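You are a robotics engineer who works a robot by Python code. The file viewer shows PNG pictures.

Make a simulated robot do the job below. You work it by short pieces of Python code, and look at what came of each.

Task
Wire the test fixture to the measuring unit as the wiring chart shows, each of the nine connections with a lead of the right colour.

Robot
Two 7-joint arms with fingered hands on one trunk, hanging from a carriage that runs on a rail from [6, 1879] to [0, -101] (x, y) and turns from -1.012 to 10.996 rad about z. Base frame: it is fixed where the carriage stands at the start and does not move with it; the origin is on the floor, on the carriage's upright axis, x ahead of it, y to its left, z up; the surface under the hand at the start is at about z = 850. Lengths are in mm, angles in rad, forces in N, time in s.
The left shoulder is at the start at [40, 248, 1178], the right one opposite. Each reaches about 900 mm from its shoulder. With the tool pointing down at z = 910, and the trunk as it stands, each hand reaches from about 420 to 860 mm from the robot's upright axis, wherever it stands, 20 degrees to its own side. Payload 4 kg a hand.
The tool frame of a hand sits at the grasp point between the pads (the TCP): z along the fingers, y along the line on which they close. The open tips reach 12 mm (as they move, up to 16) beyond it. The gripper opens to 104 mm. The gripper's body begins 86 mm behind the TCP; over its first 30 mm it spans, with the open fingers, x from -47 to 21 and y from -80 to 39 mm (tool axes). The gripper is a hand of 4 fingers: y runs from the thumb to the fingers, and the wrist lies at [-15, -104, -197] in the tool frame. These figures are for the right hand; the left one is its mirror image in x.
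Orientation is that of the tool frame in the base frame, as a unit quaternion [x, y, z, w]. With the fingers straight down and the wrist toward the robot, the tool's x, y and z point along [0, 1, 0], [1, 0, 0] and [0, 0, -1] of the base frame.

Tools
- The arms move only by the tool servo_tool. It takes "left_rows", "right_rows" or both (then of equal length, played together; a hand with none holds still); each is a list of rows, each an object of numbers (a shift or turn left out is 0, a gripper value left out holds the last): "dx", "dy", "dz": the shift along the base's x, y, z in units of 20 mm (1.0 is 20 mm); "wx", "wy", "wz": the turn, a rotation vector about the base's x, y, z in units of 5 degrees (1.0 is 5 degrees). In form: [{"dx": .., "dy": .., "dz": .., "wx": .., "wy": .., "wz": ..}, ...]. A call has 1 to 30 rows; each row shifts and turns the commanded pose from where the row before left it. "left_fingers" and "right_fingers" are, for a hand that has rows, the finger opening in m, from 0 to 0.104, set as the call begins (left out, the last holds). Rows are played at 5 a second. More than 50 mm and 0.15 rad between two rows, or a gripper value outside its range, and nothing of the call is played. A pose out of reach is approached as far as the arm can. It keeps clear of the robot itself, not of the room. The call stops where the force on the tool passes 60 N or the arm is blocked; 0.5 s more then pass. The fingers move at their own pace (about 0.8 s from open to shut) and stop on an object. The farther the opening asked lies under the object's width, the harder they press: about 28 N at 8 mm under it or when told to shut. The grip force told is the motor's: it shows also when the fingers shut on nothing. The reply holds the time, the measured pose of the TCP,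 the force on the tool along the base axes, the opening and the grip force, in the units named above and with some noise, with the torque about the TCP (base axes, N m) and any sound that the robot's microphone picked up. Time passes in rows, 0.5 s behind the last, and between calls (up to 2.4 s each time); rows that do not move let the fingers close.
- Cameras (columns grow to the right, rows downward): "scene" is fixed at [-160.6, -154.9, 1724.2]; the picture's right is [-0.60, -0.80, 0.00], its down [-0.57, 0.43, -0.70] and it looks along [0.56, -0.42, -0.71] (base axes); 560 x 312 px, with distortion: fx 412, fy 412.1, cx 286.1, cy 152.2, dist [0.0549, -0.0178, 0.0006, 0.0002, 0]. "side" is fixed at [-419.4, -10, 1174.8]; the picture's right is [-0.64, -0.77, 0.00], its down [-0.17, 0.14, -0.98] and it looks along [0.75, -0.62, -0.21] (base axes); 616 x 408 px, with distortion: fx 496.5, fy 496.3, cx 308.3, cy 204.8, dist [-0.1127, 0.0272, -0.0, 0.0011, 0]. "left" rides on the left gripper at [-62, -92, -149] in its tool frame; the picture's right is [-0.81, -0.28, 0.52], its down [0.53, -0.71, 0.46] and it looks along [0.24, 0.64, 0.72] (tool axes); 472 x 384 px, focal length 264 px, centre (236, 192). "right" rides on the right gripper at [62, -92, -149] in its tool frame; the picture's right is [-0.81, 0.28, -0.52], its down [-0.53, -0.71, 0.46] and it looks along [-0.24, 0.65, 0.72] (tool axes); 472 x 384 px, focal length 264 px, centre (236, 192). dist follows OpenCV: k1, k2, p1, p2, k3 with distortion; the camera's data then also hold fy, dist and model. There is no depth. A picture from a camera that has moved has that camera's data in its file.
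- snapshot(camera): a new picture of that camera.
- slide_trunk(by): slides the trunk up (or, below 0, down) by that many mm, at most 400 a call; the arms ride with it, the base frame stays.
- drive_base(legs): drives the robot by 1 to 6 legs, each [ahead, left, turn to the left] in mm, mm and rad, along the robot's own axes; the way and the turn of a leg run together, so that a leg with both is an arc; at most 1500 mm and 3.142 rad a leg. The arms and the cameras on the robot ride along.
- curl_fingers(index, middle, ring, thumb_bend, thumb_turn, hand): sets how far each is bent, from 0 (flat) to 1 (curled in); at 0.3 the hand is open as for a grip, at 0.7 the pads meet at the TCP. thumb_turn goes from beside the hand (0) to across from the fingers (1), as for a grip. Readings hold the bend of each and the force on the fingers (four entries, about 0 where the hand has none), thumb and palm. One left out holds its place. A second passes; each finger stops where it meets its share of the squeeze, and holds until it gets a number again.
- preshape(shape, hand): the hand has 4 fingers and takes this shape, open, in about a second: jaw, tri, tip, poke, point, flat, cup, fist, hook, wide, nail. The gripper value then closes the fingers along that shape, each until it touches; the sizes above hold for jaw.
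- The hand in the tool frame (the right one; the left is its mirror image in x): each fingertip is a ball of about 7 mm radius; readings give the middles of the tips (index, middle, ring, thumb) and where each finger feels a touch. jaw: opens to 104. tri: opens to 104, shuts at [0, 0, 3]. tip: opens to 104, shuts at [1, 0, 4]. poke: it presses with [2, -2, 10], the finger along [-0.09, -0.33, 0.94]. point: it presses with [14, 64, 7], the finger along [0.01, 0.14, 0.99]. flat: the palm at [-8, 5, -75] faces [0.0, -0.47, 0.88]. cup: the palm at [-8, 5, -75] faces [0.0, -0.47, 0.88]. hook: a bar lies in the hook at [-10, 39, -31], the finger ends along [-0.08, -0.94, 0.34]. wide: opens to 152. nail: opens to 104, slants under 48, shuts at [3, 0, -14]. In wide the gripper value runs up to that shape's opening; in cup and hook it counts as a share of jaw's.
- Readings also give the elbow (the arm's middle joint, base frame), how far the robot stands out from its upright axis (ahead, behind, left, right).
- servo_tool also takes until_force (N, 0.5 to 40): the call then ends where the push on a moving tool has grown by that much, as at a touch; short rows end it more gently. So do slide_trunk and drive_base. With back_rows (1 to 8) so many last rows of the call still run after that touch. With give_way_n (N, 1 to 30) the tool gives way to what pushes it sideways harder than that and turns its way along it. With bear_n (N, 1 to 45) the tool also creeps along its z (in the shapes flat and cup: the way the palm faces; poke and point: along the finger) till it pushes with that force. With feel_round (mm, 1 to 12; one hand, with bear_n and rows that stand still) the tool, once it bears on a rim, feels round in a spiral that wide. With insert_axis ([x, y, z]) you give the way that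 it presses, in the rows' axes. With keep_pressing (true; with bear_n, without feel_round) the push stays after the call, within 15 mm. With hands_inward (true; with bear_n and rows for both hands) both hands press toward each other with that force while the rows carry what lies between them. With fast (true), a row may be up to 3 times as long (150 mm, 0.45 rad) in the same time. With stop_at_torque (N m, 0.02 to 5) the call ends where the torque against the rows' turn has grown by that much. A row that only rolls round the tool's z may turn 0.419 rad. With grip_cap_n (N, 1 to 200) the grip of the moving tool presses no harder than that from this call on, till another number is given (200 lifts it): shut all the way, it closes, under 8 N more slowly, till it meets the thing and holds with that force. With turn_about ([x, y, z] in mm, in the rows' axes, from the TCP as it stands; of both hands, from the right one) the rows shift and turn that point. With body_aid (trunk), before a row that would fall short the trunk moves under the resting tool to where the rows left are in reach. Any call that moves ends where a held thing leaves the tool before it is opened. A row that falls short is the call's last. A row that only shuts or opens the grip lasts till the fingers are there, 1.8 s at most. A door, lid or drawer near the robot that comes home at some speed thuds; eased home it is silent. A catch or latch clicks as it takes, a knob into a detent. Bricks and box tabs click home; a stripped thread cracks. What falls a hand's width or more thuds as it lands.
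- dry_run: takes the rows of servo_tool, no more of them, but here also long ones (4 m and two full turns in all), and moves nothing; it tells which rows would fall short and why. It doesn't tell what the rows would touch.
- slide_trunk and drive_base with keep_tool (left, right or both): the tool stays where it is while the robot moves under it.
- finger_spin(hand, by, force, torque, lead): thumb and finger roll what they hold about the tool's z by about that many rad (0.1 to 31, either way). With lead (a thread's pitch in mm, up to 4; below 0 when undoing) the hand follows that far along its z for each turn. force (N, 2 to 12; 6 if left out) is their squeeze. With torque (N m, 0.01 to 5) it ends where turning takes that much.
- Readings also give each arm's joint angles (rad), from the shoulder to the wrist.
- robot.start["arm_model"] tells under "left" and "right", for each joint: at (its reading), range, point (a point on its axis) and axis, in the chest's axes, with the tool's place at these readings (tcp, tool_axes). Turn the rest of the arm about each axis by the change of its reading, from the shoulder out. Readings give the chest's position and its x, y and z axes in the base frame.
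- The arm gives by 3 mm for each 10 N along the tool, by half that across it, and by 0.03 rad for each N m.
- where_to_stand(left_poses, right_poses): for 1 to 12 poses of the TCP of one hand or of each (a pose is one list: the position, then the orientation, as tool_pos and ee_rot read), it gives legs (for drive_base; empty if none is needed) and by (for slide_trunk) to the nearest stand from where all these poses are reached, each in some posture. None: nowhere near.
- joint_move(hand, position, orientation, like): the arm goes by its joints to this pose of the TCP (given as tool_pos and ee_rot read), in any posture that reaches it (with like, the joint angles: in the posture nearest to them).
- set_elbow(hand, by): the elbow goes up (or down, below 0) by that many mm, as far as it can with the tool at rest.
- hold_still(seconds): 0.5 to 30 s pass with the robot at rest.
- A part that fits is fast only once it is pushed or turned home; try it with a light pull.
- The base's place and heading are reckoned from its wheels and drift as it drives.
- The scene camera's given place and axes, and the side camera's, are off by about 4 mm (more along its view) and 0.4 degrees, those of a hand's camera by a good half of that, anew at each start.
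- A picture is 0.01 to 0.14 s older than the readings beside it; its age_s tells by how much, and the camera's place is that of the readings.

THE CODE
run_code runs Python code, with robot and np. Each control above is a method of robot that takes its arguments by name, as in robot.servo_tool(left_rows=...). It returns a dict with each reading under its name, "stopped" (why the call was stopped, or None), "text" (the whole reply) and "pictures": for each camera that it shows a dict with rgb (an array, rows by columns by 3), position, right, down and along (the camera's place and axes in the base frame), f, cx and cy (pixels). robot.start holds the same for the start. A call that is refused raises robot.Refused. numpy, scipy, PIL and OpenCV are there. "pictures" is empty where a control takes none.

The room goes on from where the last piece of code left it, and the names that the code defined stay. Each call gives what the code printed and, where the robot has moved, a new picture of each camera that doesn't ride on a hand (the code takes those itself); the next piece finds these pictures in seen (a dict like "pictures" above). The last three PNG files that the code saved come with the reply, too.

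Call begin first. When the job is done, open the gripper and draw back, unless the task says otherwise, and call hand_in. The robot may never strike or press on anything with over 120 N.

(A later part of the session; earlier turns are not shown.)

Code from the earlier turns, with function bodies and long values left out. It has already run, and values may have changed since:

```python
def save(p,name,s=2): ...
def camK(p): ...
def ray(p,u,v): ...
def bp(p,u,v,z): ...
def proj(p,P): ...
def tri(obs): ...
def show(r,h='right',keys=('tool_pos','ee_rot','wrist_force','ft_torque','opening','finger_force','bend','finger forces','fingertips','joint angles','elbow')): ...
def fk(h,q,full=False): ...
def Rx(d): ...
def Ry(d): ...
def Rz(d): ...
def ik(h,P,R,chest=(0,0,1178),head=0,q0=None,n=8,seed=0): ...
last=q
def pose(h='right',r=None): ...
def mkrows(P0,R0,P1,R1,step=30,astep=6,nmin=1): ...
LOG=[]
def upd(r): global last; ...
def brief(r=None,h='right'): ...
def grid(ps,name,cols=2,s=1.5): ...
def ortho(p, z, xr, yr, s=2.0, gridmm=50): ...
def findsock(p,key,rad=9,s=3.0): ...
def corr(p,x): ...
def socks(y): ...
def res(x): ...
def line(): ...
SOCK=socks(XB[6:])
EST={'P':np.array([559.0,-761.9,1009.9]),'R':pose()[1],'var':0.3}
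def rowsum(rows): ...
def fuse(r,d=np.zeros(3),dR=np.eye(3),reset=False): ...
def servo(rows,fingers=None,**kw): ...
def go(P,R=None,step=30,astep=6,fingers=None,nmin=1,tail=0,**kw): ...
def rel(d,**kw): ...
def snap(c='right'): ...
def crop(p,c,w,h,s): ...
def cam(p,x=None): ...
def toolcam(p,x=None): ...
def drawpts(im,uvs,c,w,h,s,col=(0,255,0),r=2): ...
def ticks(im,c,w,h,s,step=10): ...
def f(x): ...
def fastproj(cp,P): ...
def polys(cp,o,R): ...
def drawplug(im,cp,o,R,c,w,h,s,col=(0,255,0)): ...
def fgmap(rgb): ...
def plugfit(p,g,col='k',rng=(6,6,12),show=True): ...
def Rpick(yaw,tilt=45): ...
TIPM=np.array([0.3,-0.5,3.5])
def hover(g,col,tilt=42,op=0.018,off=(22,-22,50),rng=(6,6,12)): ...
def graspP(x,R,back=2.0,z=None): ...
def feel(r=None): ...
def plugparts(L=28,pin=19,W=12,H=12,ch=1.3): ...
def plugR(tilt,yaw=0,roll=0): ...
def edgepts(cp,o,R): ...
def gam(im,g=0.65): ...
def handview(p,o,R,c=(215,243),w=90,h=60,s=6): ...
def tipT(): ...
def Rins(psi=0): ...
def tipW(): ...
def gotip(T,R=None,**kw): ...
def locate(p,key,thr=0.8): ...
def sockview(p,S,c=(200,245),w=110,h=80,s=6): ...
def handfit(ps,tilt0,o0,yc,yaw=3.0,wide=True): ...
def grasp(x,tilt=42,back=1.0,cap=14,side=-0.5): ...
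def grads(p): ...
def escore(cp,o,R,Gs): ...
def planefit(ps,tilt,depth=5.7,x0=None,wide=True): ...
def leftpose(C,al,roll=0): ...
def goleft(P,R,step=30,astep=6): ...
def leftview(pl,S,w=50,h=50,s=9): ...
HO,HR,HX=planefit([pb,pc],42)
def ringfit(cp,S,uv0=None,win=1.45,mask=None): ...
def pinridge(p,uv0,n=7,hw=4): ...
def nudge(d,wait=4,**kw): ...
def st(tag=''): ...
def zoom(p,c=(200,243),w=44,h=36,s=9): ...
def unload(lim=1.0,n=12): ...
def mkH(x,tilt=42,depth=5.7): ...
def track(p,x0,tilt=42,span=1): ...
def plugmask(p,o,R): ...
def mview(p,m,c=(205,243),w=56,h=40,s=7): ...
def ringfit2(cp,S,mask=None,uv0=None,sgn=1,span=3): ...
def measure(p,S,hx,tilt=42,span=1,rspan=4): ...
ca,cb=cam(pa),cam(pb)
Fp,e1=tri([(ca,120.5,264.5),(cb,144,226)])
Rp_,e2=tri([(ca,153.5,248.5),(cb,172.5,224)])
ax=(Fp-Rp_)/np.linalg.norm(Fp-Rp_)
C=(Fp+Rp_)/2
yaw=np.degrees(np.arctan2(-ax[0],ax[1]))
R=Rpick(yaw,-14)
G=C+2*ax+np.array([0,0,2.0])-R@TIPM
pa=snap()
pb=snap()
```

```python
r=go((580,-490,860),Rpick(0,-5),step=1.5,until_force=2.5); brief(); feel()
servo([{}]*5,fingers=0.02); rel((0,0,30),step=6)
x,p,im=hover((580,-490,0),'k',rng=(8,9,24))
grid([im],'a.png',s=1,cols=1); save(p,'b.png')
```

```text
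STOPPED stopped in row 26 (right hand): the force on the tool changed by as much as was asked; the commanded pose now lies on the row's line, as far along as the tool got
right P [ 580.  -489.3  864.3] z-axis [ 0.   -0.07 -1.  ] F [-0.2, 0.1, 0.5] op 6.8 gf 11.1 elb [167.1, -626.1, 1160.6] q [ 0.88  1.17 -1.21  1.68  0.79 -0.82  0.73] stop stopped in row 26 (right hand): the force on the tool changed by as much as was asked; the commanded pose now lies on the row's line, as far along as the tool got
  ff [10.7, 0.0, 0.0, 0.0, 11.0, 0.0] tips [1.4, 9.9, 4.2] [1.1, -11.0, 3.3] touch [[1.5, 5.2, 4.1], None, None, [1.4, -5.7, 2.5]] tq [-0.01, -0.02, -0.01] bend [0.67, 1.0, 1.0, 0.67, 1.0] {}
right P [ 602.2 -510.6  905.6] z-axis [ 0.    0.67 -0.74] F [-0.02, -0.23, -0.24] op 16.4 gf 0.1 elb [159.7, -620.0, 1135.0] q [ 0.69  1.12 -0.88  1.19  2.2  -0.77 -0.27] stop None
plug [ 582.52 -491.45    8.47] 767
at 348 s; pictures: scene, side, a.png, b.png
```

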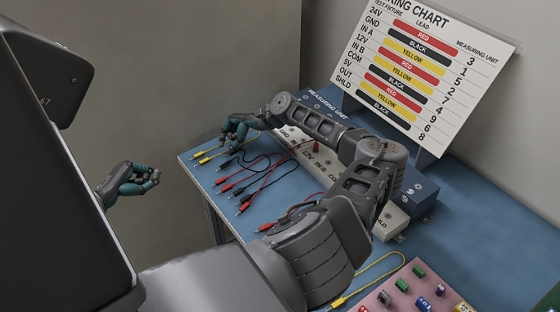

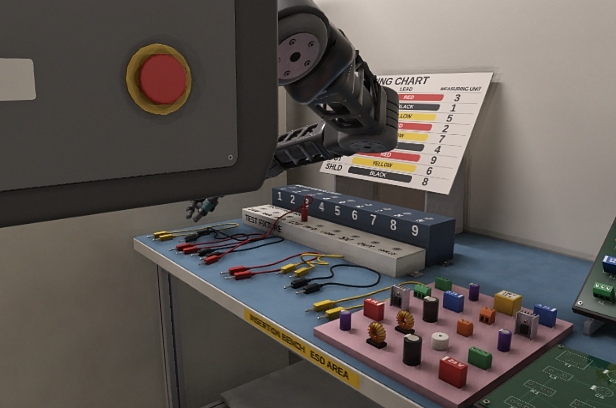

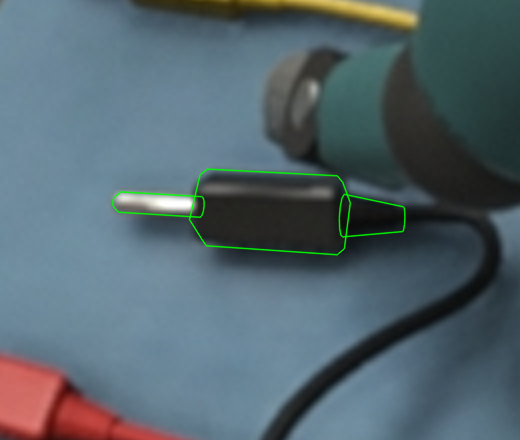

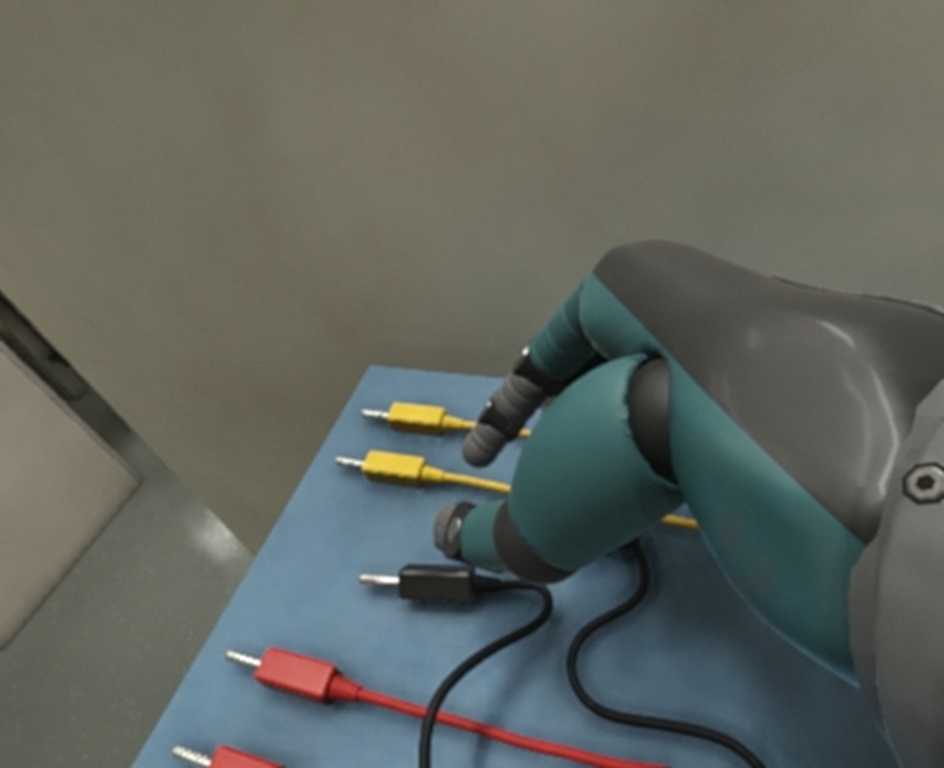

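```python
TILT=42; OFF=np.array([0.,-1.3,-1.1]); CAL=2.5
def take(x,op=0.019,tilt=42,**kw):
    global HO,HR,HX,TILT
    TILT=tilt; servo([{}],fingers=op)
    pa,pb=grasp(x,tilt=tilt,cap=11,**kw)
    rel((0,0,25),step=5,tail=3); feel(); pc=snap()
    HO,HR,HX=planefit([pc],tilt)
    return [gam(crop(pa,(215,243),90,60,6)),handview(pb,HO,HR),handview(pc,HO,HR)]
def carry(key,psi=0,zt=None):
    S=SOCK[key]+OFF; P=EST['P'].copy(); zt=zt or (965 if key[0]=='F' else 1010)
    go((P[0],P[1]-15,935),Rpick(0,25),step=20,astep=5)
    go(((P[0]+S[0])/2,min(P[1]-40,-565),zt),Rpick(0,-5),step=20,astep=5)
    go((S[0],S[1]+55,zt+8),Rins(psi),step=20,astep=5)
    gotip(S+[0,0,35],Rins(psi),step=15); gotip(S+[0,0,12],Rins(psi),step=10,tail=4); brief(); feel()
    return look(key,span=2,rspan=6)
def look(key,span=1,rspan=4,S=None):
    global HX,HO,HR
    p=snap(); S=SOCK[key]+OFF if S is None else S
    m=measure(p,S,HX,TILT,span,rspan); HX=m['hx']; HO,HR=m['o'],m['R']; m['p']=p; m['F']=np.array(last.get('right_mean force',last['right_wrist_force']))
    return m
def ms(m): return 'perp %.2f along %.1f h %.1f cal %.1f q %.2f e %.2f F %s hx %s'%(m['perp'],m['along'],m['h'],m['cal'],m['q'],m['e'],m['F'].round(1).tolist(),m['hx'].round(1).tolist())
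V=take(x,op=0.022)
key=('F',1); m=carry(key); print(ms(m)); V.append(mview(m['p'],m,c=(200,243),w=80,h=51))
grid(V,'a.png',s=1,cols=2); grid([m['p'],snap('left')],'b.png',s=1.6)
```

```text
STOPPED stopped in row 8 (right hand): the force on the tool changed by as much as was asked; the commanded pose now lies on the row's line, as far along as the tool got
touch [ 583.1 -495.5  863.2] [-0.8, -0.1, 0.5]
  ff [0.0, 0.1, 0.6, 0.0, 0.1, 0.0] tips [-0.4, 17.5, 4.1] [-0.5, -19.4, 2.7] touch [None, None, [-35.5, 24.1, -28.9], None] tq [-0.03, -0.01, 0.0] bend [0.61, 0.93, 0.95, 0.62, 1.0] {}
grip 3.3 4.8 [-0.1, 0.09, 0.7]
  ff [6.4, 0.0, 0.1, 0.0, 6.3, 0.0] tips [2.0, 8.5, 5.8] [-0.1, -13.5, 3.0] touch [[0.6, 3.9, 4.9], None, None, [0.1, -7.9, 2.9]] tq [-0.02, 0.0, 0.0] bend [0.66, 1.0, 1.0, 0.67, 1.0] {}
  ff [6.3, 0.0, 0.1, 0.0, 6.4, 0.1] tips [2.0, 8.5, 5.8] [-1.6, -13.4, 4.0] touch [[0.5, 4.4, 5.2], None, None, [-0.2, -7.0, 2.7]] tq [-0.06, 0.0, -0.02] bend [0.66, 1.0, 1.0, 0.67, 1.0] {}
  planefit [-3.92  0.26  1.25] score 0.647 tip [21.64 -4.67 27.15]
right P [ 563.  -711.2  935.1] z-axis [ 0.02 -0.74 -0.67] F [-0.25, 0.13, -0.4] op 3.2 gf 5.0 elb [130.0, -645.0, 1188.8] q [ 0.88  1.32 -1.22  1.63  0.28 -0.99  0.55] stop None
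  ff [6.3, 0.0, 0.1, 0.0, 6.4, 0.0] tips [2.0, 8.5, 5.8] [-1.6, -13.4, 4.0] touch [[1.4, 4.0, 5.2], None, None, [-0.1, -6.8, 2.3]] tq [-0.01, -0.01, 0.02] bend [0.66, 1.0, 1.0, 0.67, 1.0] {}
perp 0.91 along 0.2 h 13.3 cal 29.1 q 0.58 e 0.14 F [-0.2, 0.1, -0.4] hx [-4.3, -0.1, 0.2]
at 365 s; pictures: scene, side, a.png, b.png
```

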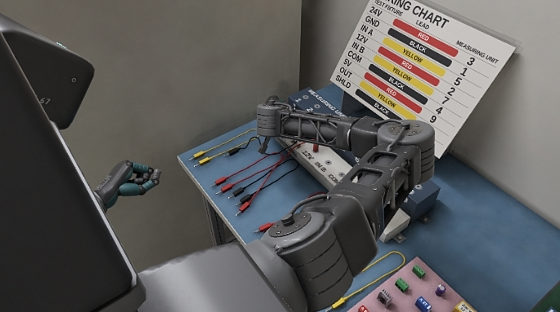

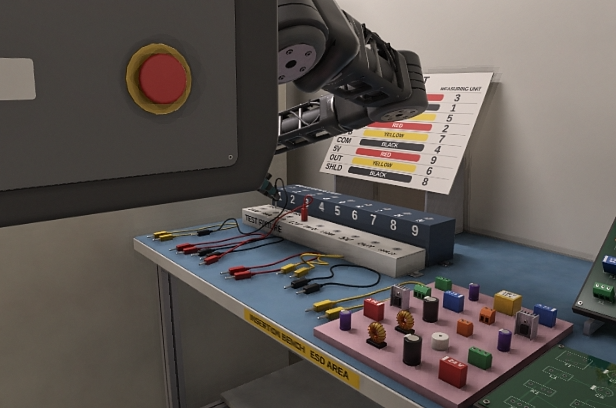

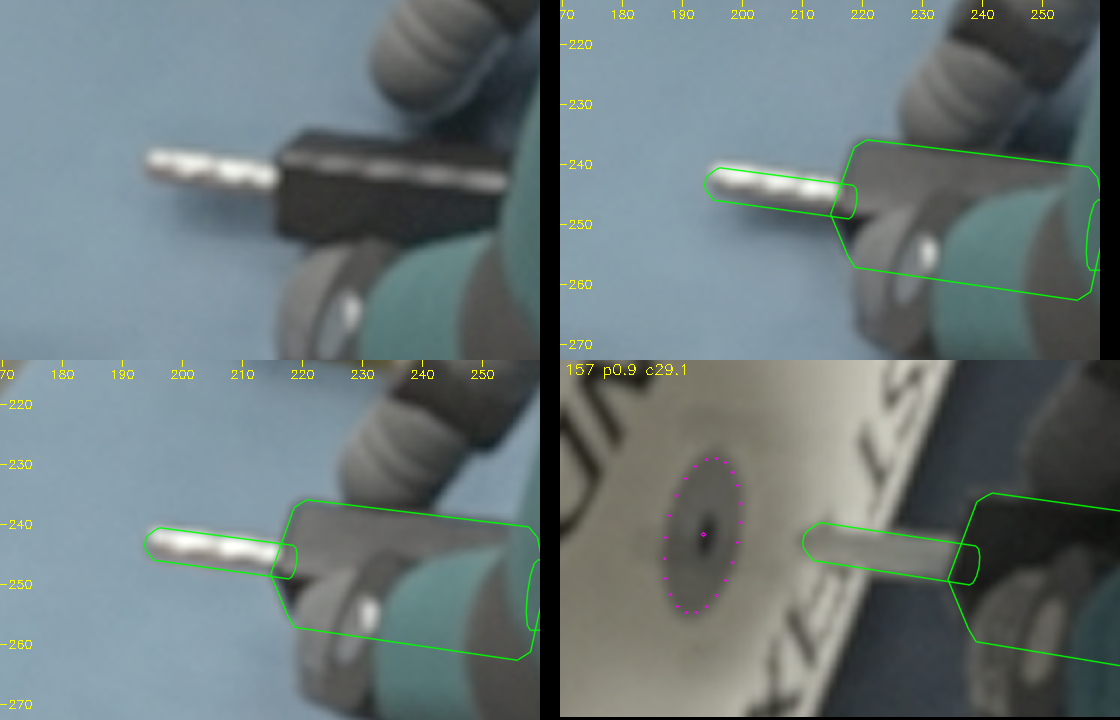

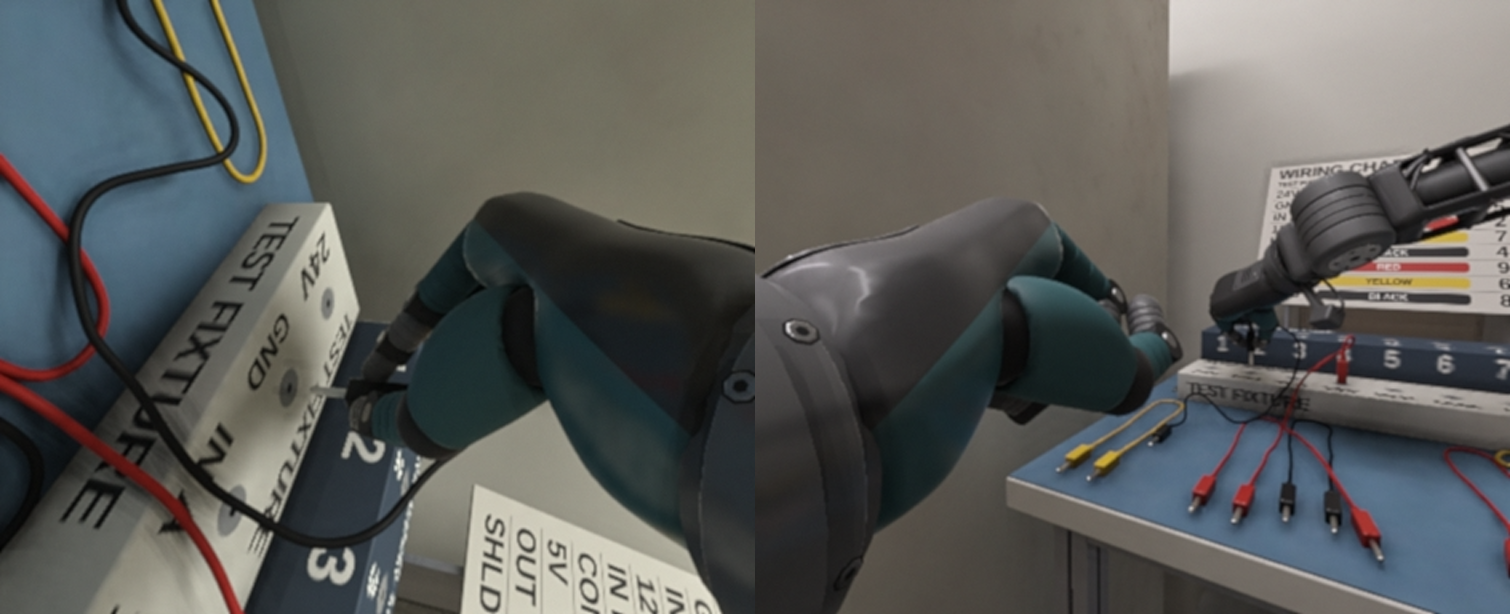

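```python
DEPTH=7.4
def mkH(x,tilt=42,depth=None): return Rpick(0,tilt).T@np.array([x[0],x[1],-(DEPTH if depth is None else depth)]),plugR(tilt,x[2])
HX=np.array([-2.6,0.7,0.5])
def seek(key,m,cands=(0,-1.4,1.4,-2.8,2.8,-0.7,0.7),verbose=True):
    global SEEKV
    SEEKV=[]; S=SOCK[key]+OFF
    d=-m['perp']*m['n']+0.5*(CAL-m['along'])*m['a']; d[2]=-(m['h']-4.0); nudge(d)
    tried=[]
    for k in range(len(cands)):
        cals=[]
        for i in range(26):
            m=look(key); Fz=m['F'][2]
            if verbose and (Fz>0.7 or m['cal']<6): print('   ',k,i,ms(m))
            if m['cal']<-6.5 and Fz<3.5: print('IN after',k+1,'pecks',tried); SEEKV.append(mview(m['p'],m)); return True
            if Fz>0.7: cals.append(m['cal'])
            if Fz>(2.6 if m['cal']>-2 else 3.5): break
            d=np.zeros(3); free=Fz<0.7 and m['cal']>0.5 and not cals
            if free and abs(m['perp'])>0.25: d=-0.85*m['perp']*m['n']
            d[2]=-0.15 if (free and abs(m['perp'])>0.6 and m['cal']<9) else (-1.0 if m['cal']>10 else -0.6)
            nudge(d)
        else: print('no contact?'); return False
        SEEKV.append(mview(m['p'],m)); c=float(np.median(cals)); tried.append((round(m['perp'],1),round(c,1))); print('  blocked',tried[-1],EST['P'])
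        if m['q']<0.42: print('tracking poor'); nudge((0,0,6)); return False
        good=[t[1] for t in tried if abs(t[0])<0.8]
        tg=min(CAL+np.arange(-4,4.1,0.1),key=lambda a:(a-CAL)**2/2/1.5**2-sum(np.log(1-0.85*np.exp(-(a-g)**2/2/0.75**2)) for g in good))
        nudge((0,0,4.5),wait=2); d=(tg-c)*m['a']-0.7*m['perp']*m['n']; nudge(d,wait=5)
    return False
m=look(key,span=2); print(ms(m))
ok=seek(key,m); grid(SEEKV,'a.png',s=1,cols=4)
```

```text
perp 0.81 along 2.1 h 12.4 cal 29.2 q 0.57 e 0.14 F [-0.2, 0.1, -0.4] hx [-3.2, 0.8, 0.5]
    0 3 perp -0.80 along 1.4 h 2.1 cal 6.0 q 0.57 e 0.15 F [-0.1, 0.1, -0.3] hx [-3.2, 0.7, 1.2]
    0 6 perp 0.15 along 1.4 h 0.7 cal 2.9 q 0.57 e 0.16 F [-0.0, -0.2, -0.2] hx [-3.2, 0.8, 1.3]
    0 7 perp 0.12 along 2.8 h 0.1 cal 3.0 q 0.57 e 0.16 F [0.1, -0.1, -0.3] hx [-3.2, 0.8, 1.3]
    0 8 perp 0.39 along 1.7 h -0.1 cal 1.3 q 0.58 e 0.17 F [-0.0, -0.1, -0.4] hx [-3.3, 0.4, 1.0]
    0 9 perp -0.45 along 3.6 h -0.5 cal 2.4 q 0.58 e 0.16 F [0.0, 0.2, -0.3] hx [-3.3, 0.2, 0.4]
    0 10 perp 0.24 along 2.0 h -1.2 cal -0.6 q 0.58 e 0.17 F [-0.1, 0.4, -0.0] hx [-3.2, 0.2, 1.6]
    0 11 perp -0.04 along 2.1 h -2.2 cal -2.7 q 0.57 e 0.16 F [0.0, -0.3, -0.1] hx [-3.2, 0.7, 0.2]
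    0 12 perp -0.08 along 3.3 h -3.3 cal -4.0 q 0.59 e 0.16 F [0.1, -0.1, 0.1] hx [-3.3, 1.2, -0.5]
    0 13 perp 0.29 along 1.7 h -3.4 cal -5.7 q 0.59 e 0.15 F [-0.5, 0.0, 0.6] hx [-3.1, 0.6, 1.2]
    0 14 perp 0.83 along 3.5 h -4.0 cal -5.3 q 0.59 e 0.15 F [-0.2, -0.1, 1.0] hx [-3.2, 0.7, -0.1]
    0 15 perp -0.16 along 3.0 h -4.2 cal -6.2 q 0.58 e 0.15 F [-0.4, 0.1, 1.7] hx [-3.1, 0.3, 2.1]
    0 16 perp 0.88 along 2.7 h -4.2 cal -6.7 q 0.55 e 0.16 F [-0.7, 0.4, 3.1] hx [-3.0, -0.3, 1.0]
IN after 1 pecks []
at 384 s; pictures: scene, side, a.png
```

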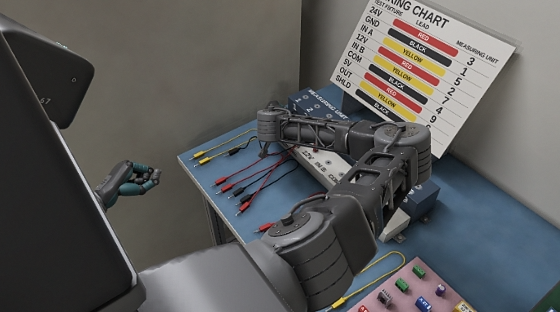

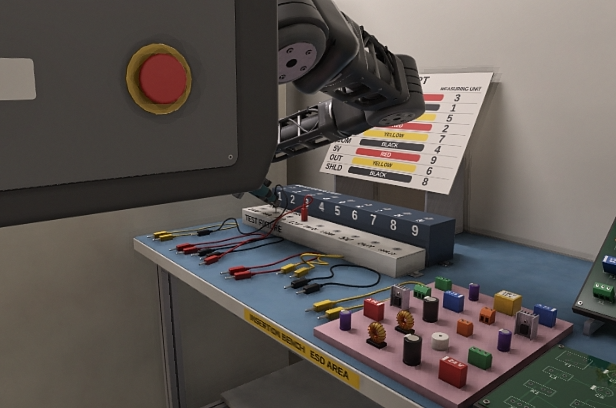

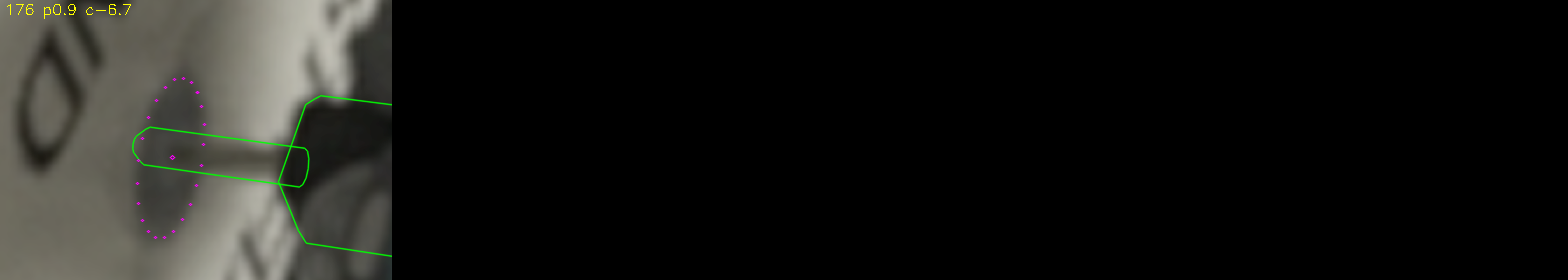

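```python
def push(key,Fmax=16,n=40):
    zs=[];Fs=[]; z0=last['right_tool_pos'][2]; cap=11; out=[]
    for i in range(n):
        F=np.array(last['right_mean force']); lat=np.clip(F[:2]*0.3,-0.4,0.4)*(np.abs(F[:2])>0.6)
        kw={}
        sunk=z0-np.mean(zs[-2:]) if zs else 0
        if cap==11 and (sunk>3.5 or F[2]>6): cap=16; kw=dict(grip_cap_n=16)
        elif cap==16 and (sunk>7 or F[2]>10): cap=22; kw=dict(grip_cap_n=22)
        nudge((lat[0],lat[1],-1.0),wait=3,**kw); zs.append(last['right_tool_pos'][2]); Fs.append(last['right_mean force'][2])
        tp=last['right_fingertips']; out.append('%.0f:%.1f'%(z0-zs[-1],Fs[-1]))
        if Fs[-1]>(Fmax if sunk>10 else 12): break
        if abs(tp[0][0]-tp[3][0])>7 or last['stopped']: print('pinch skewed',last['stopped']); break
        if zs[-1]<SOCK[key][2]+12: print('low'); break
    print('push',' '.join(out)); st('end'); feel()
    p=snap(); return zoom(p,c=(215,243),w=60,h=50,s=7)
def release(key,op=0.022,back=True):
    unload(1.5)
    servo([{}]*5,fingers=op); servo([{}]*2,grip_cap_n=11); p=snap(); V=[zoom(p,c=(215,243),w=60,h=50,s=7)]
    if back:
        zt=-EST['R'][:,2]; f=np.array([zt[0],zt[1],0]); f/=np.linalg.norm(f)
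        for d in [f*18+[0,0,16],f*20+[0,0,22],f*15+[0,0,40]]:
            r=rel(d,step=4,until_force=3)
            if r['stopped']: break
        st('back')
    return V
V=[push(key)]; grid(V+[leftview(snap('left'),SOCK[key])],'a.png',s=1)
```

```text
push 0:3.2 0:3.8 1:5.1 1:5.2 2:5.8 5:4.9 5:2.9 5:3.4 7:5.6 7:7.1 6:7.8 6:10.0 7:10.9 8:13.6
end F [-3.01, 2.14, 13.61] gf 22.1 [0.6, 8.7, 4.6] [-2.0, -11.1, 3.6] [562.3, -708.6, 909.3]
  ff [22.2, 0.0, 0.0, 0.0, 26.1, 0.0] tips [0.6, 8.7, 4.6] [-2.0, -11.1, 3.6] touch [[1.0, 5.0, 5.0], None, None, [-0.9, -6.4, 3.4]] tq [-0.03, -0.03, -0.02] bend [0.67, 1.0, 1.0, 0.67, 1.0] {}
at 396 s; pictures: scene, side, a.png
```

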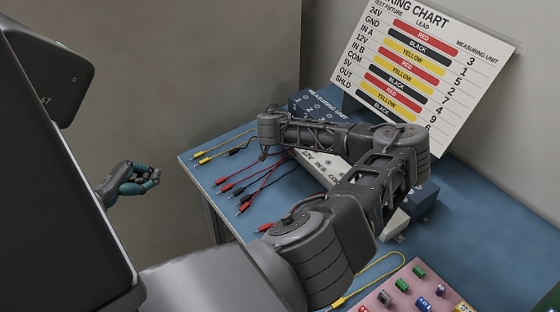

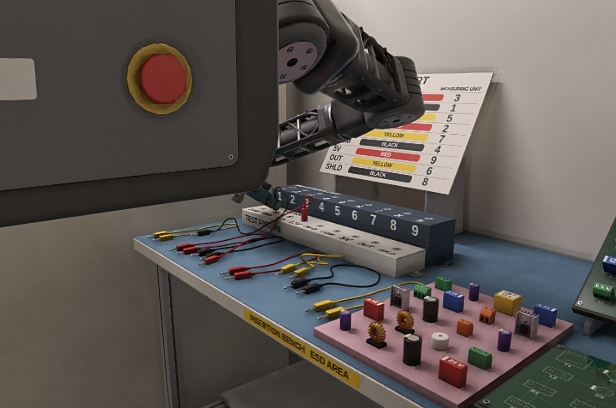

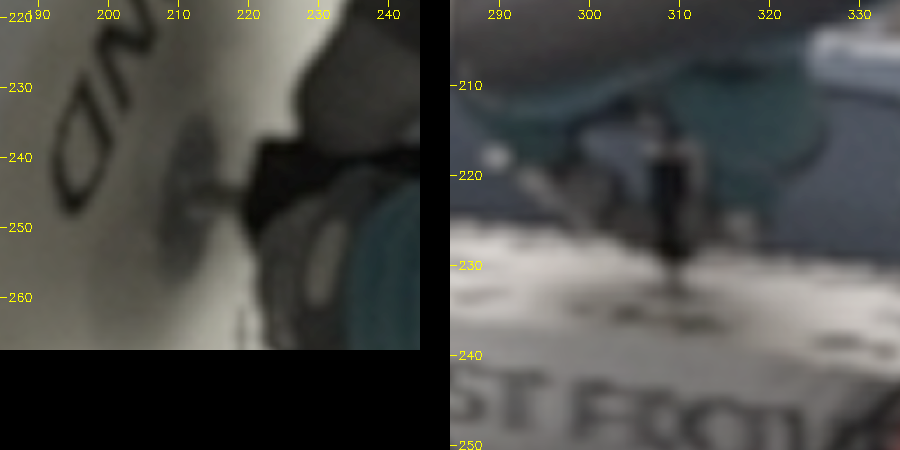

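```python
PAD=np.array([0.8,-1.3,3.7])
def regrip(key,up=5,cap=22):
    unload(1.5); servo([{}]*5,fingers=0.018)
    # pads sat DEPTH-2 above the plug's axis; bring them onto it
    o,R=mkH(HX,TILT); v=EST['R']@(o-PAD); v[2]=up; v[0]*=0.0
    nudge(v,wait=4); p=snap()
    servo([{}]*7,fingers=0.0,grip_cap_n=cap); st('regrip')
    for i in range(4):
        F=np.array(last['right_mean force'])
        if np.abs(F[:2]).max()<1.0: break
        nudge(np.r_[np.clip(F[:2]*0.4,-1,1),0],wait=3)
    st('centred'); return zoom(p,c=(215,243),w=60,h=50,s=7)
def press(key,Fmax=17,n=30):
    z0=last['right_tool_pos'][2]; out=[]
    for i in range(n):
        F=np.array(last['right_mean force']); lat=np.clip(F[:2]*0.3,-0.5,0.5)*(np.abs(F[:2])>0.7)
        nudge((lat[0],lat[1],-1.2),wait=3); z=last['right_tool_pos'][2]; Fz=last['right_mean force'][2]; tp=last['right_fingertips']
        out.append('%.0f:%.1f'%(z0-z,Fz))
        if Fz>Fmax: break
        if abs(tp[0][0]-tp[3][0])>7 or last['stopped']: print('pinch skewed',last['stopped']); break
        if z<SOCK[key][2]+12: print('low'); break
    print('press',' '.join(out)); st('end')
    return zoom(snap(),c=(215,243),w=60,h=50,s=7)
V=[regrip(key,up=7),press(key)]
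grid(V+[leftview(snap('left'),SOCK[key])],'a.png',s=1,cols=3)
```

```text
unloaded F [2.2, -1.07, 0.92] gf 21.9 [0.5, 8.7, 5.2] [1.5, -11.1, 3.9] [561.2, -709.4, 912.3]
regrip F [0.86, -0.21, -0.07] gf 22.1 [2.6, 10.2, 3.9] [1.0, -9.7, 2.0] [560.2, -712.5, 919.5]
centred F [0.86, -0.21, -0.07] gf 22.1 [2.6, 10.2, 3.9] [1.0, -9.7, 2.0] [560.2, -712.5, 919.5]
press 1:2.0 1:4.1 0:5.7 0:7.8 3:7.8 3:9.5 3:10.1 7:8.3 8:8.0 8:9.5 8:11.5 8:13.3 8:14.1 9:16.8 9:17.1
end F [-0.93, 0.61, 17.06] gf 22.0 [0.8, 10.5, 4.0] [0.1, -10.5, 1.7] [559.8, -714.5, 910.4]
at 418 s; pictures: scene, side, a.png
```

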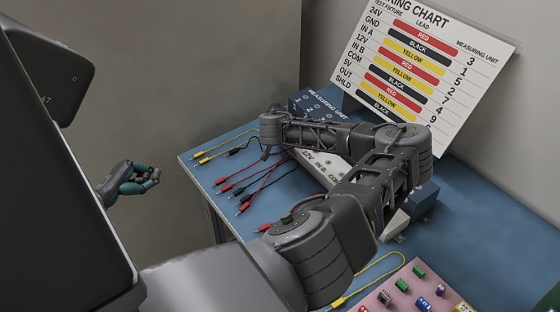

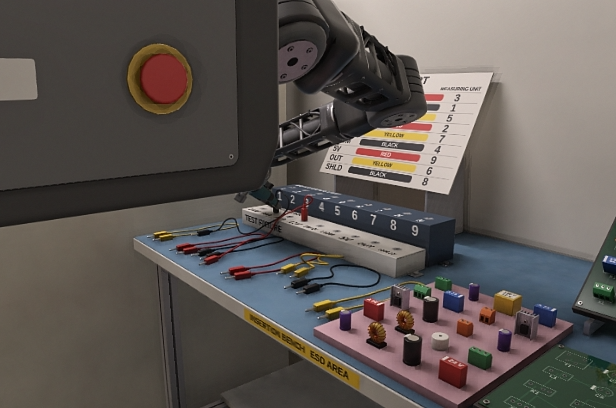

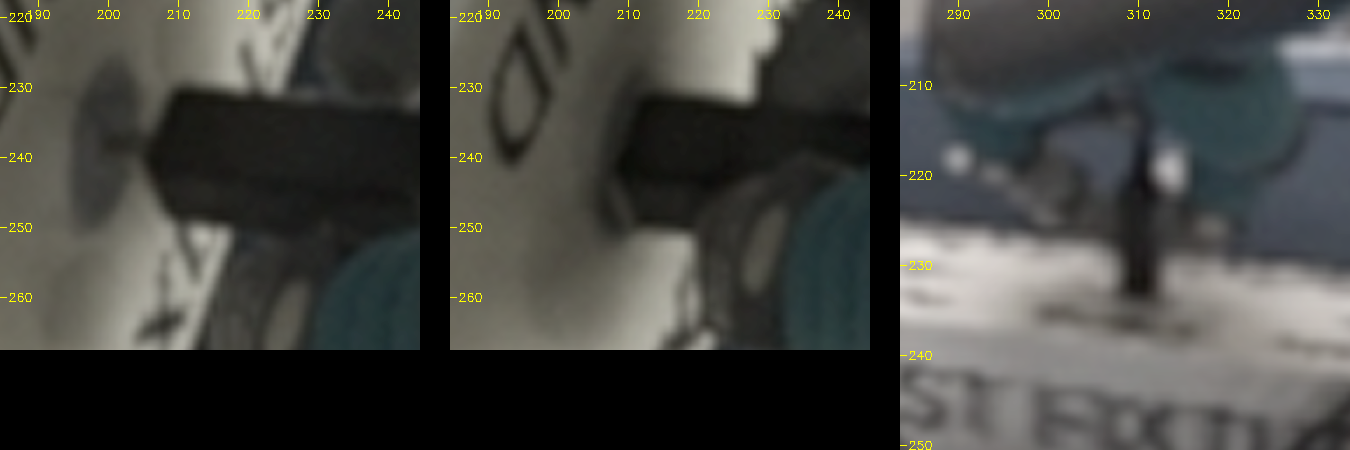

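```python
V=release(key)
go((520,-600,1040),Rpick(0,-10),tail=2); brief(); p=snap()
def topview(p,xr,yr,s=2.5,z=856): return ortho(cam(p) if p['cam']=='right' else p,z,xr,yr,s)
go((480,-640,1060),Rpick(0,-5),tail=2); p2=snap()
grid([p,p2],'a.png',s=1.8); save(snap('left'),'b.png')
```

```text
unloaded F [4.36, -2.58, -0.04] gf 21.9 [0.8, 10.5, 4.0] [1.9, -10.3, 1.7] [558.9, -714.4, 912.8]
back F None gf 0.1 [0.0, 17.6, 3.2] [0.2, -19.1, 2.9] [554.9, -658.2, 991.7]
right P [ 519.9 -600.7 1041. ] z-axis [-0.   -0.18 -0.98] F [-0.37, 0.08, -0.14] op 25.1 gf 0.0 elb [72.8, -660.8, 1247.0] q [ 0.96  1.56 -0.99  1.89  1.15 -1.    0.4 ] stop None
at 435 s; pictures: scene, side, a.png, b.png
```

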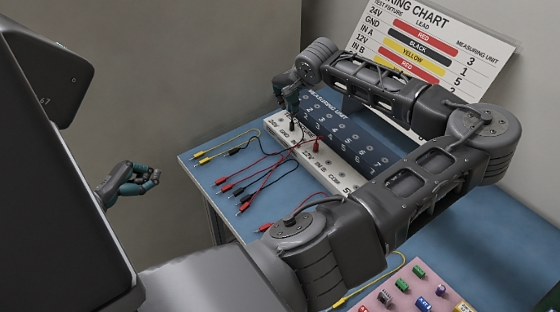

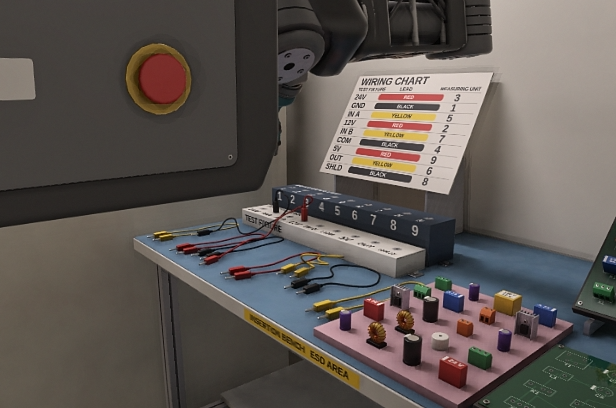

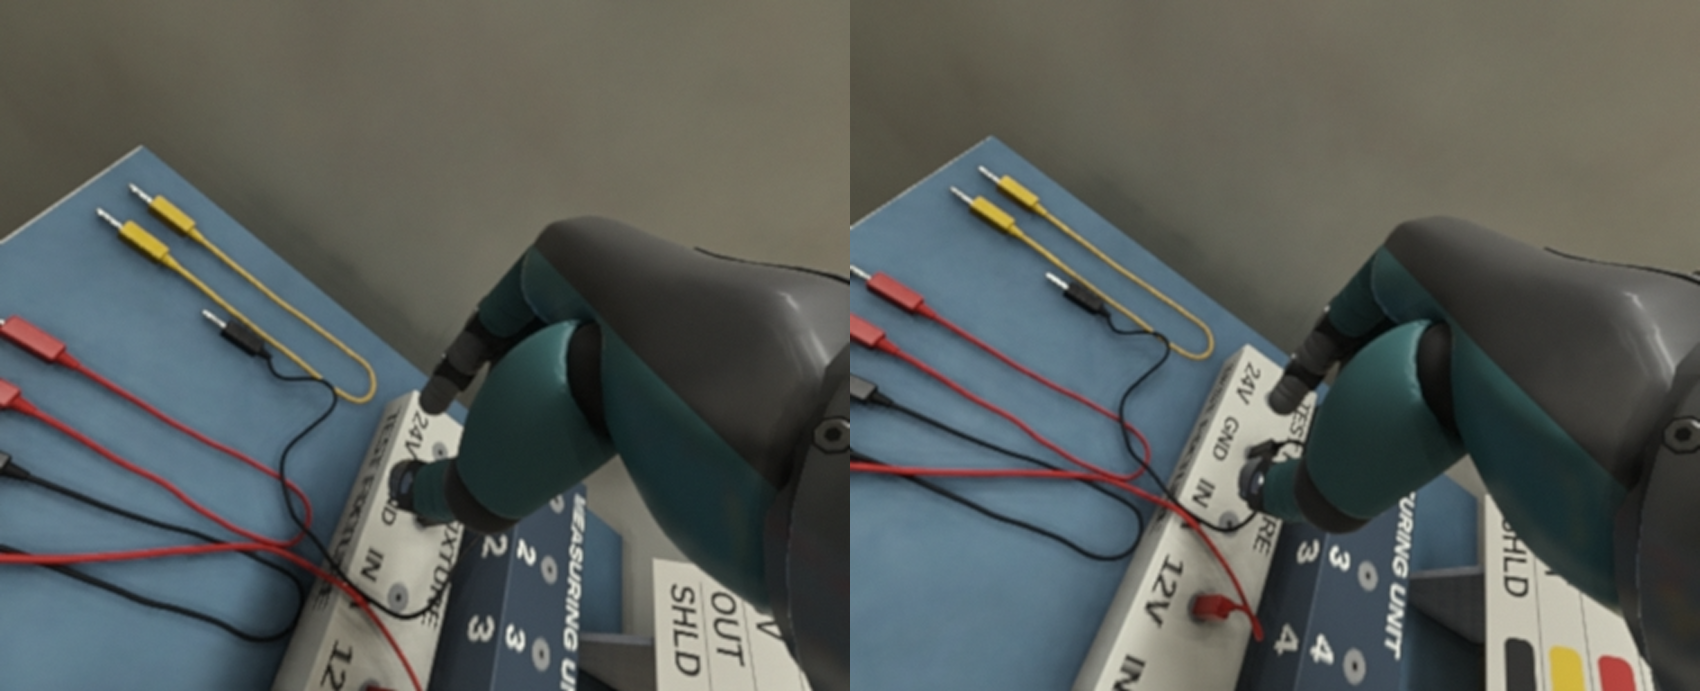

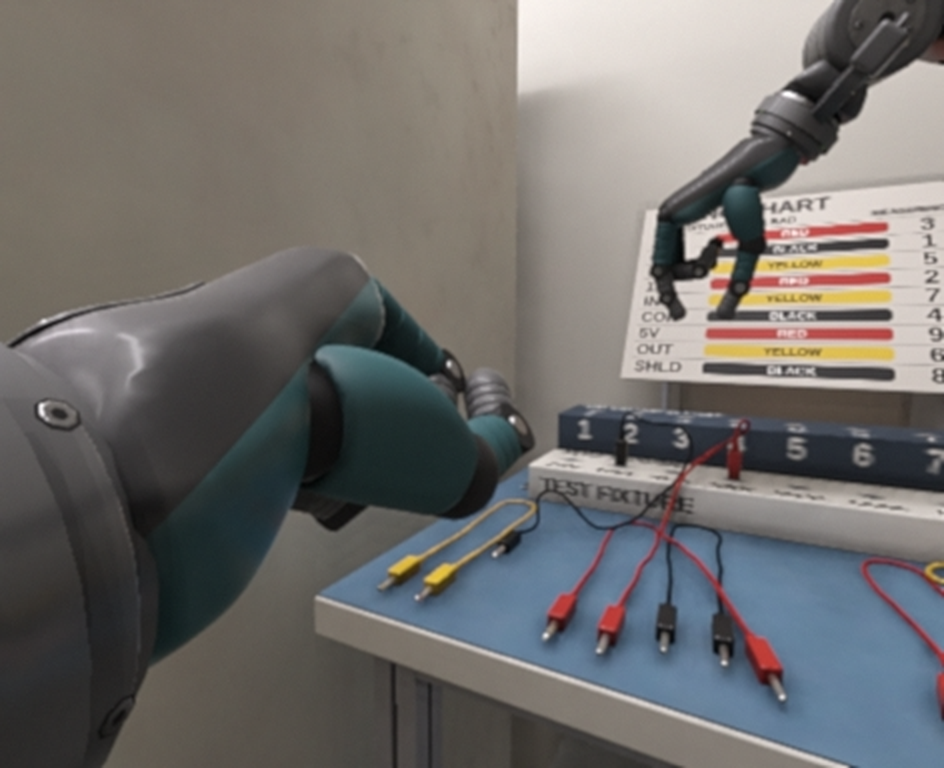

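```python
def take(x,op=0.016,tilt=42,**kw):
    global HO,HR,HX,TILT,DEPTH
    TILT=tilt; servo([{}],fingers=op)
    pa,pb=grasp(x,tilt=tilt,cap=11,**kw)
    t=[q for q in LOG[-2:] if q['stopped']]; tt=t[0].get('right_touch') if t else None
    DEPTH=5.7 if (tt and not tt[2] and not tt[1] and any(k and k[2]>9 for k in(tt[0],tt[3]))) else float(np.clip(pa['P'][2]-856.0,5.7,9))
    rel((0,0,25),step=5,tail=3); feel(); pc=snap()
    HO,HR,HX=planefit([pc],tilt,DEPTH); print('DEPTH',DEPTH)
    return [gam(crop(pa,(215,243),90,60,6)),handview(pc,HO,HR)]
def approach(g,tilt=42):
    go((g[0]+10,min(g[1]-40,-500),975),Rpick(g[2],tilt-10),fingers=0.016)
approach((538,-454,0))
x,p,im=hover((538.5,-452,1),'r',op=0.016)
V=[im]+take(x,side=0)
key=('F',0); m=carry(key); print(ms(m)); V.append(mview(m['p'],m,c=(200,243),w=80,h=51))
grid(V,'a.png',s=0.8,cols=4); grid([m['p'],snap('left')],'b.png',s=1.5)
```

```text
right P [ 560.2 -472.7  906.7] z-axis [-0.02  0.67 -0.74] F [-0.02, -0.17, 0.2] op 14.5 gf 0.0 elb [129.6, -641.7, 1170.0] q [ 0.72  1.27 -1.07  1.46  2.31 -0.59 -0.24] stop None
plug [ 538.13 -453.73    0.23] 955
STOPPED stopped in row 11 (right hand): the force on the tool changed by as much as was asked; the commanded pose now lies on the row's line, as far along as the tool got
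touch [ 539.9 -456.3  861.2] [-0.5, 0.4, 1.5]
  ff [0.0, 0.0, 0.0, 0.1, 1.2, 0.0] tips [0.6, 15.1, 4.1] [-0.1, -15.5, 2.3] touch [None, None, None, [-5.2, -18.7, 9.9]] tq [0.0, 0.02, 0.02] bend [0.63, 0.93, 0.95, 0.64, 1.0] {}
grip 5.8 4.7 [-0.54, 0.02, 1.09]
  ff [4.8, 0.0, 0.0, 0.0, 5.7, 0.0] tips [1.8, 10.6, 3.7] [-0.4, -13.1, 3.5] touch [[1.5, 4.6, 4.1], None, None, [0.6, -7.7, 4.1]] tq [0.02, 0.03, 0.01] bend [0.66, 1.0, 1.0, 0.67, 1.0] {}
  ff [4.8, 0.0, 0.0, 0.0, 4.8, 0.0] tips [1.8, 10.6, 3.7] [-0.4, -13.1, 3.5] touch [[1.3, 4.4, 5.7], None, None, [-0.6, -7.1, 3.0]] tq [0.05, 0.0, -0.03] bend [0.66, 1.0, 1.0, 0.67, 1.0] {}
  planefit [-2.47  3.82  1.44] score 0.692 tip [24.28 -3.33 29.53]
DEPTH 5.7
right P [ 618.9 -710.4  939.4] z-axis [ 0.01 -0.74 -0.67] F [0.0, 0.23, -0.11] op 5.8 gf 5.4 elb [175.5, -625.8, 1179.8] q [ 1.01  1.17 -1.28  1.42  0.31 -0.96  0.46] stop None
  ff [4.8, 0.0, 0.0, 0.0, 4.8, 0.1] tips [1.8, 10.6, 3.7] [-0.4, -13.1, 3.5] touch [[0.3, 4.6, 4.0], None, None, [0.2, -6.9, 3.2]] tq [0.0, -0.01, -0.06] bend [0.66, 1.0, 1.0, 0.67, 1.0] {}
perp 1.14 along 0.1 h 13.0 cal 27.4 q 0.50 e 0.14 F [0.0, 0.2, -0.1] hx [-2.8, 3.9, -0.4]
at 456 s; pictures: scene, side, a.png, b.png
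```

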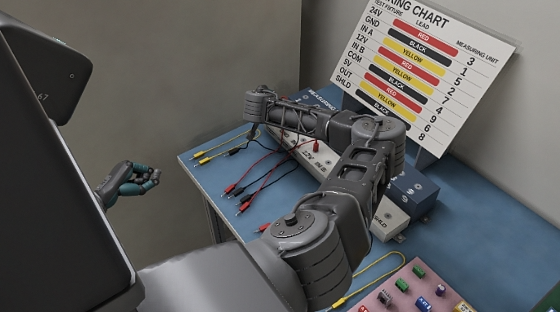

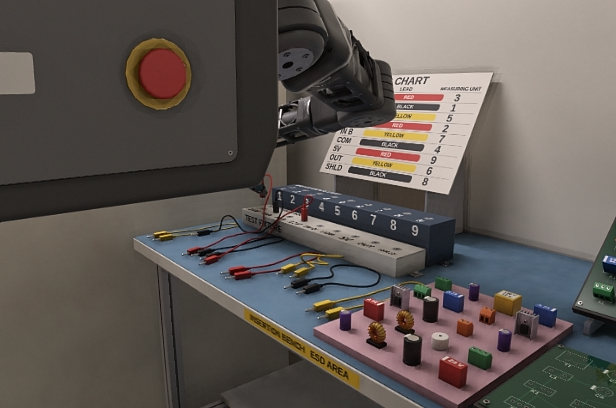

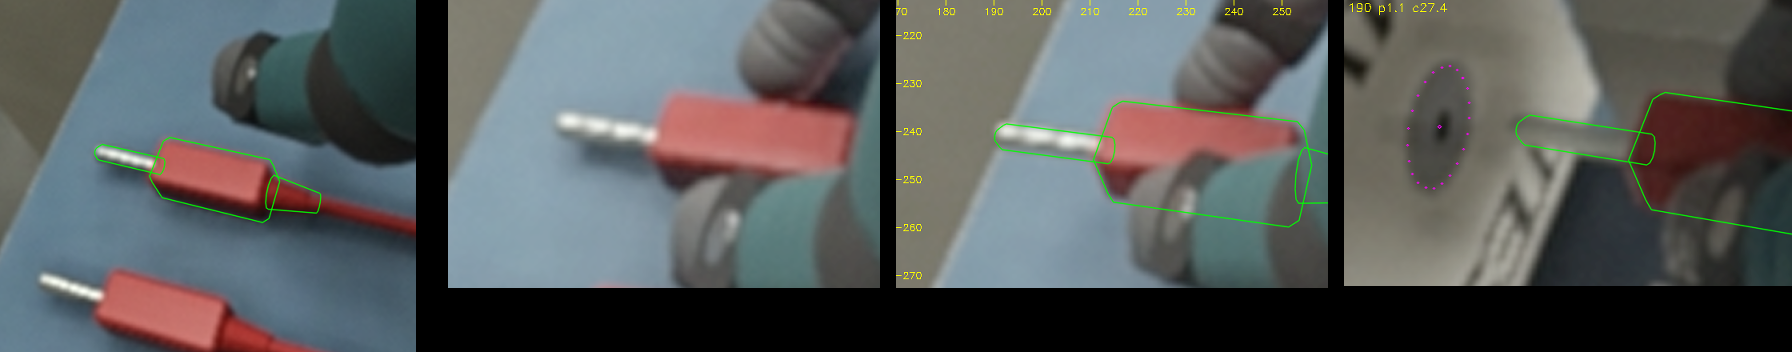

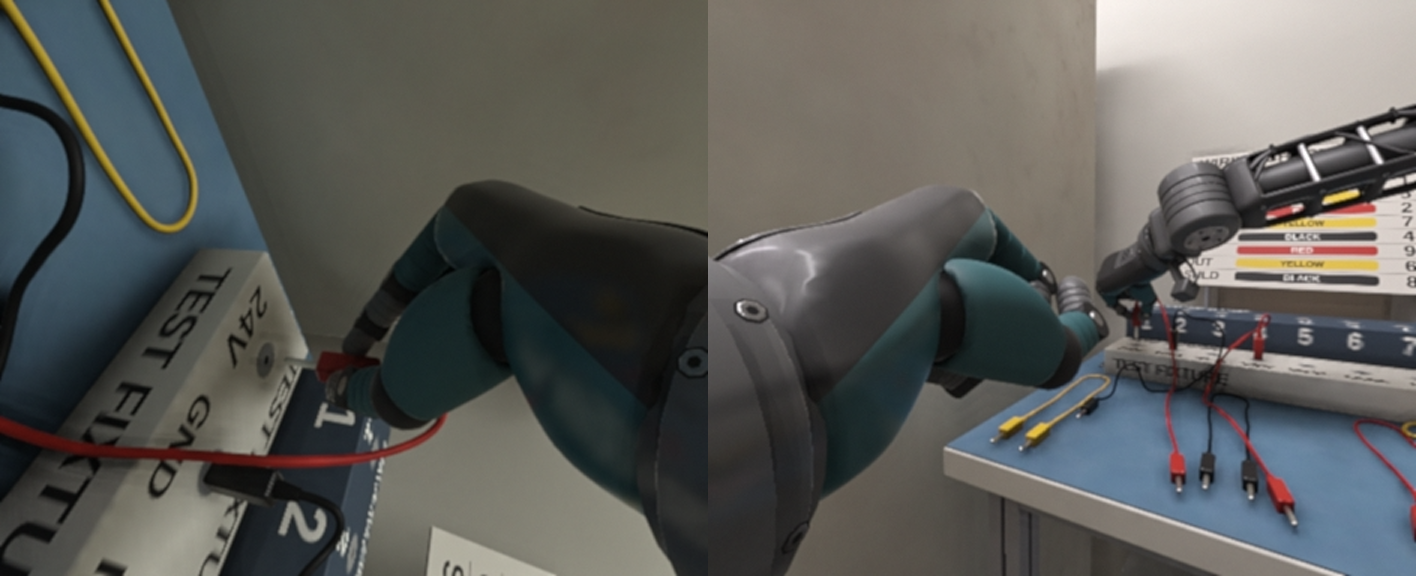

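```python
def start(key,n=14):
    zs=[]; z0=last['right_tool_pos'][2]; out=[]; kw={}; cap=11
    for i in range(n):
        F=np.array(last['right_mean force']); lat=np.clip(F[:2]*0.3,-0.4,0.4)*(np.abs(F[:2])>0.6)
        sunk=z0-np.mean(zs[-2:]) if zs else 0; kw={}
        if cap==11 and F[2]>6: cap=15; kw=dict(grip_cap_n=15)
        nudge((lat[0],lat[1],-1.0),wait=3,**kw); zs.append(last['right_tool_pos'][2]); Fz=last['right_mean force'][2]; tp=last['right_fingertips']
        out.append('%.0f:%.1f'%(z0-zs[-1],Fz)); sunk=z0-np.mean(zs[-2:])
        if Fz>10 or sunk>7.5: break
        if abs(tp[0][0]-tp[3][0])>7 or last['stopped']: print('pinch skewed',last['stopped']); return False
    print('start',' '.join(out)); return sunk>4
def finish(key,m,verbose=False):
    V=[]
    ok=seek(key,m,verbose=verbose); V+=SEEKV[-2:]
    if ok:
        ok=start(key); V.append(zoom(snap(),c=(215,243),w=60,h=50,s=7))
        if ok: V+=[regrip(key,up=5+max(0,-HX[1]+3)*0.7),press(key)]
    grid(V,'a.png',s=0.9,cols=5); return ok
ok=finish(key,m)
```

```text
IN after 1 pecks []
start -0:2.0 0:1.9 0:3.3 0:3.6 3:3.4 3:3.2 4:2.7 5:3.7 5:4.7 7:5.7 7:6.6 8:7.0
unloaded F [0.61, -0.47, 0.05] gf 6.9 [0.7, 10.0, 3.6] [2.1, -12.0, 3.4] [617.4, -712.0, 913.7]
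regrip F [0.35, -0.18, -0.02] gf 22.2 [1.1, 9.2, 4.1] [-0.6, -11.5, 2.3] [616.5, -715.4, 919.4]
centred F [0.35, -0.18, -0.02] gf 22.2 [1.1, 9.2, 4.1] [-0.6, -11.5, 2.3] [616.5, -715.4, 919.4]
press 0:1.2 0:3.5 1:5.6 0:7.5 1:8.8 1:10.7 1:12.7 2:11.7 5:8.1 6:10.1 6:12.0 6:14.2 7:15.5 8:16.2 8:15.6 8:16.8 10:16.8 10:17.8
end F [-1.27, 1.82, 17.77] gf 21.8 [1.1, 9.2, 4.1] [-4.4, -9.9, 2.5] [618.6, -713.6, 909.2]
at 510 s; pictures: scene, side, a.png
```

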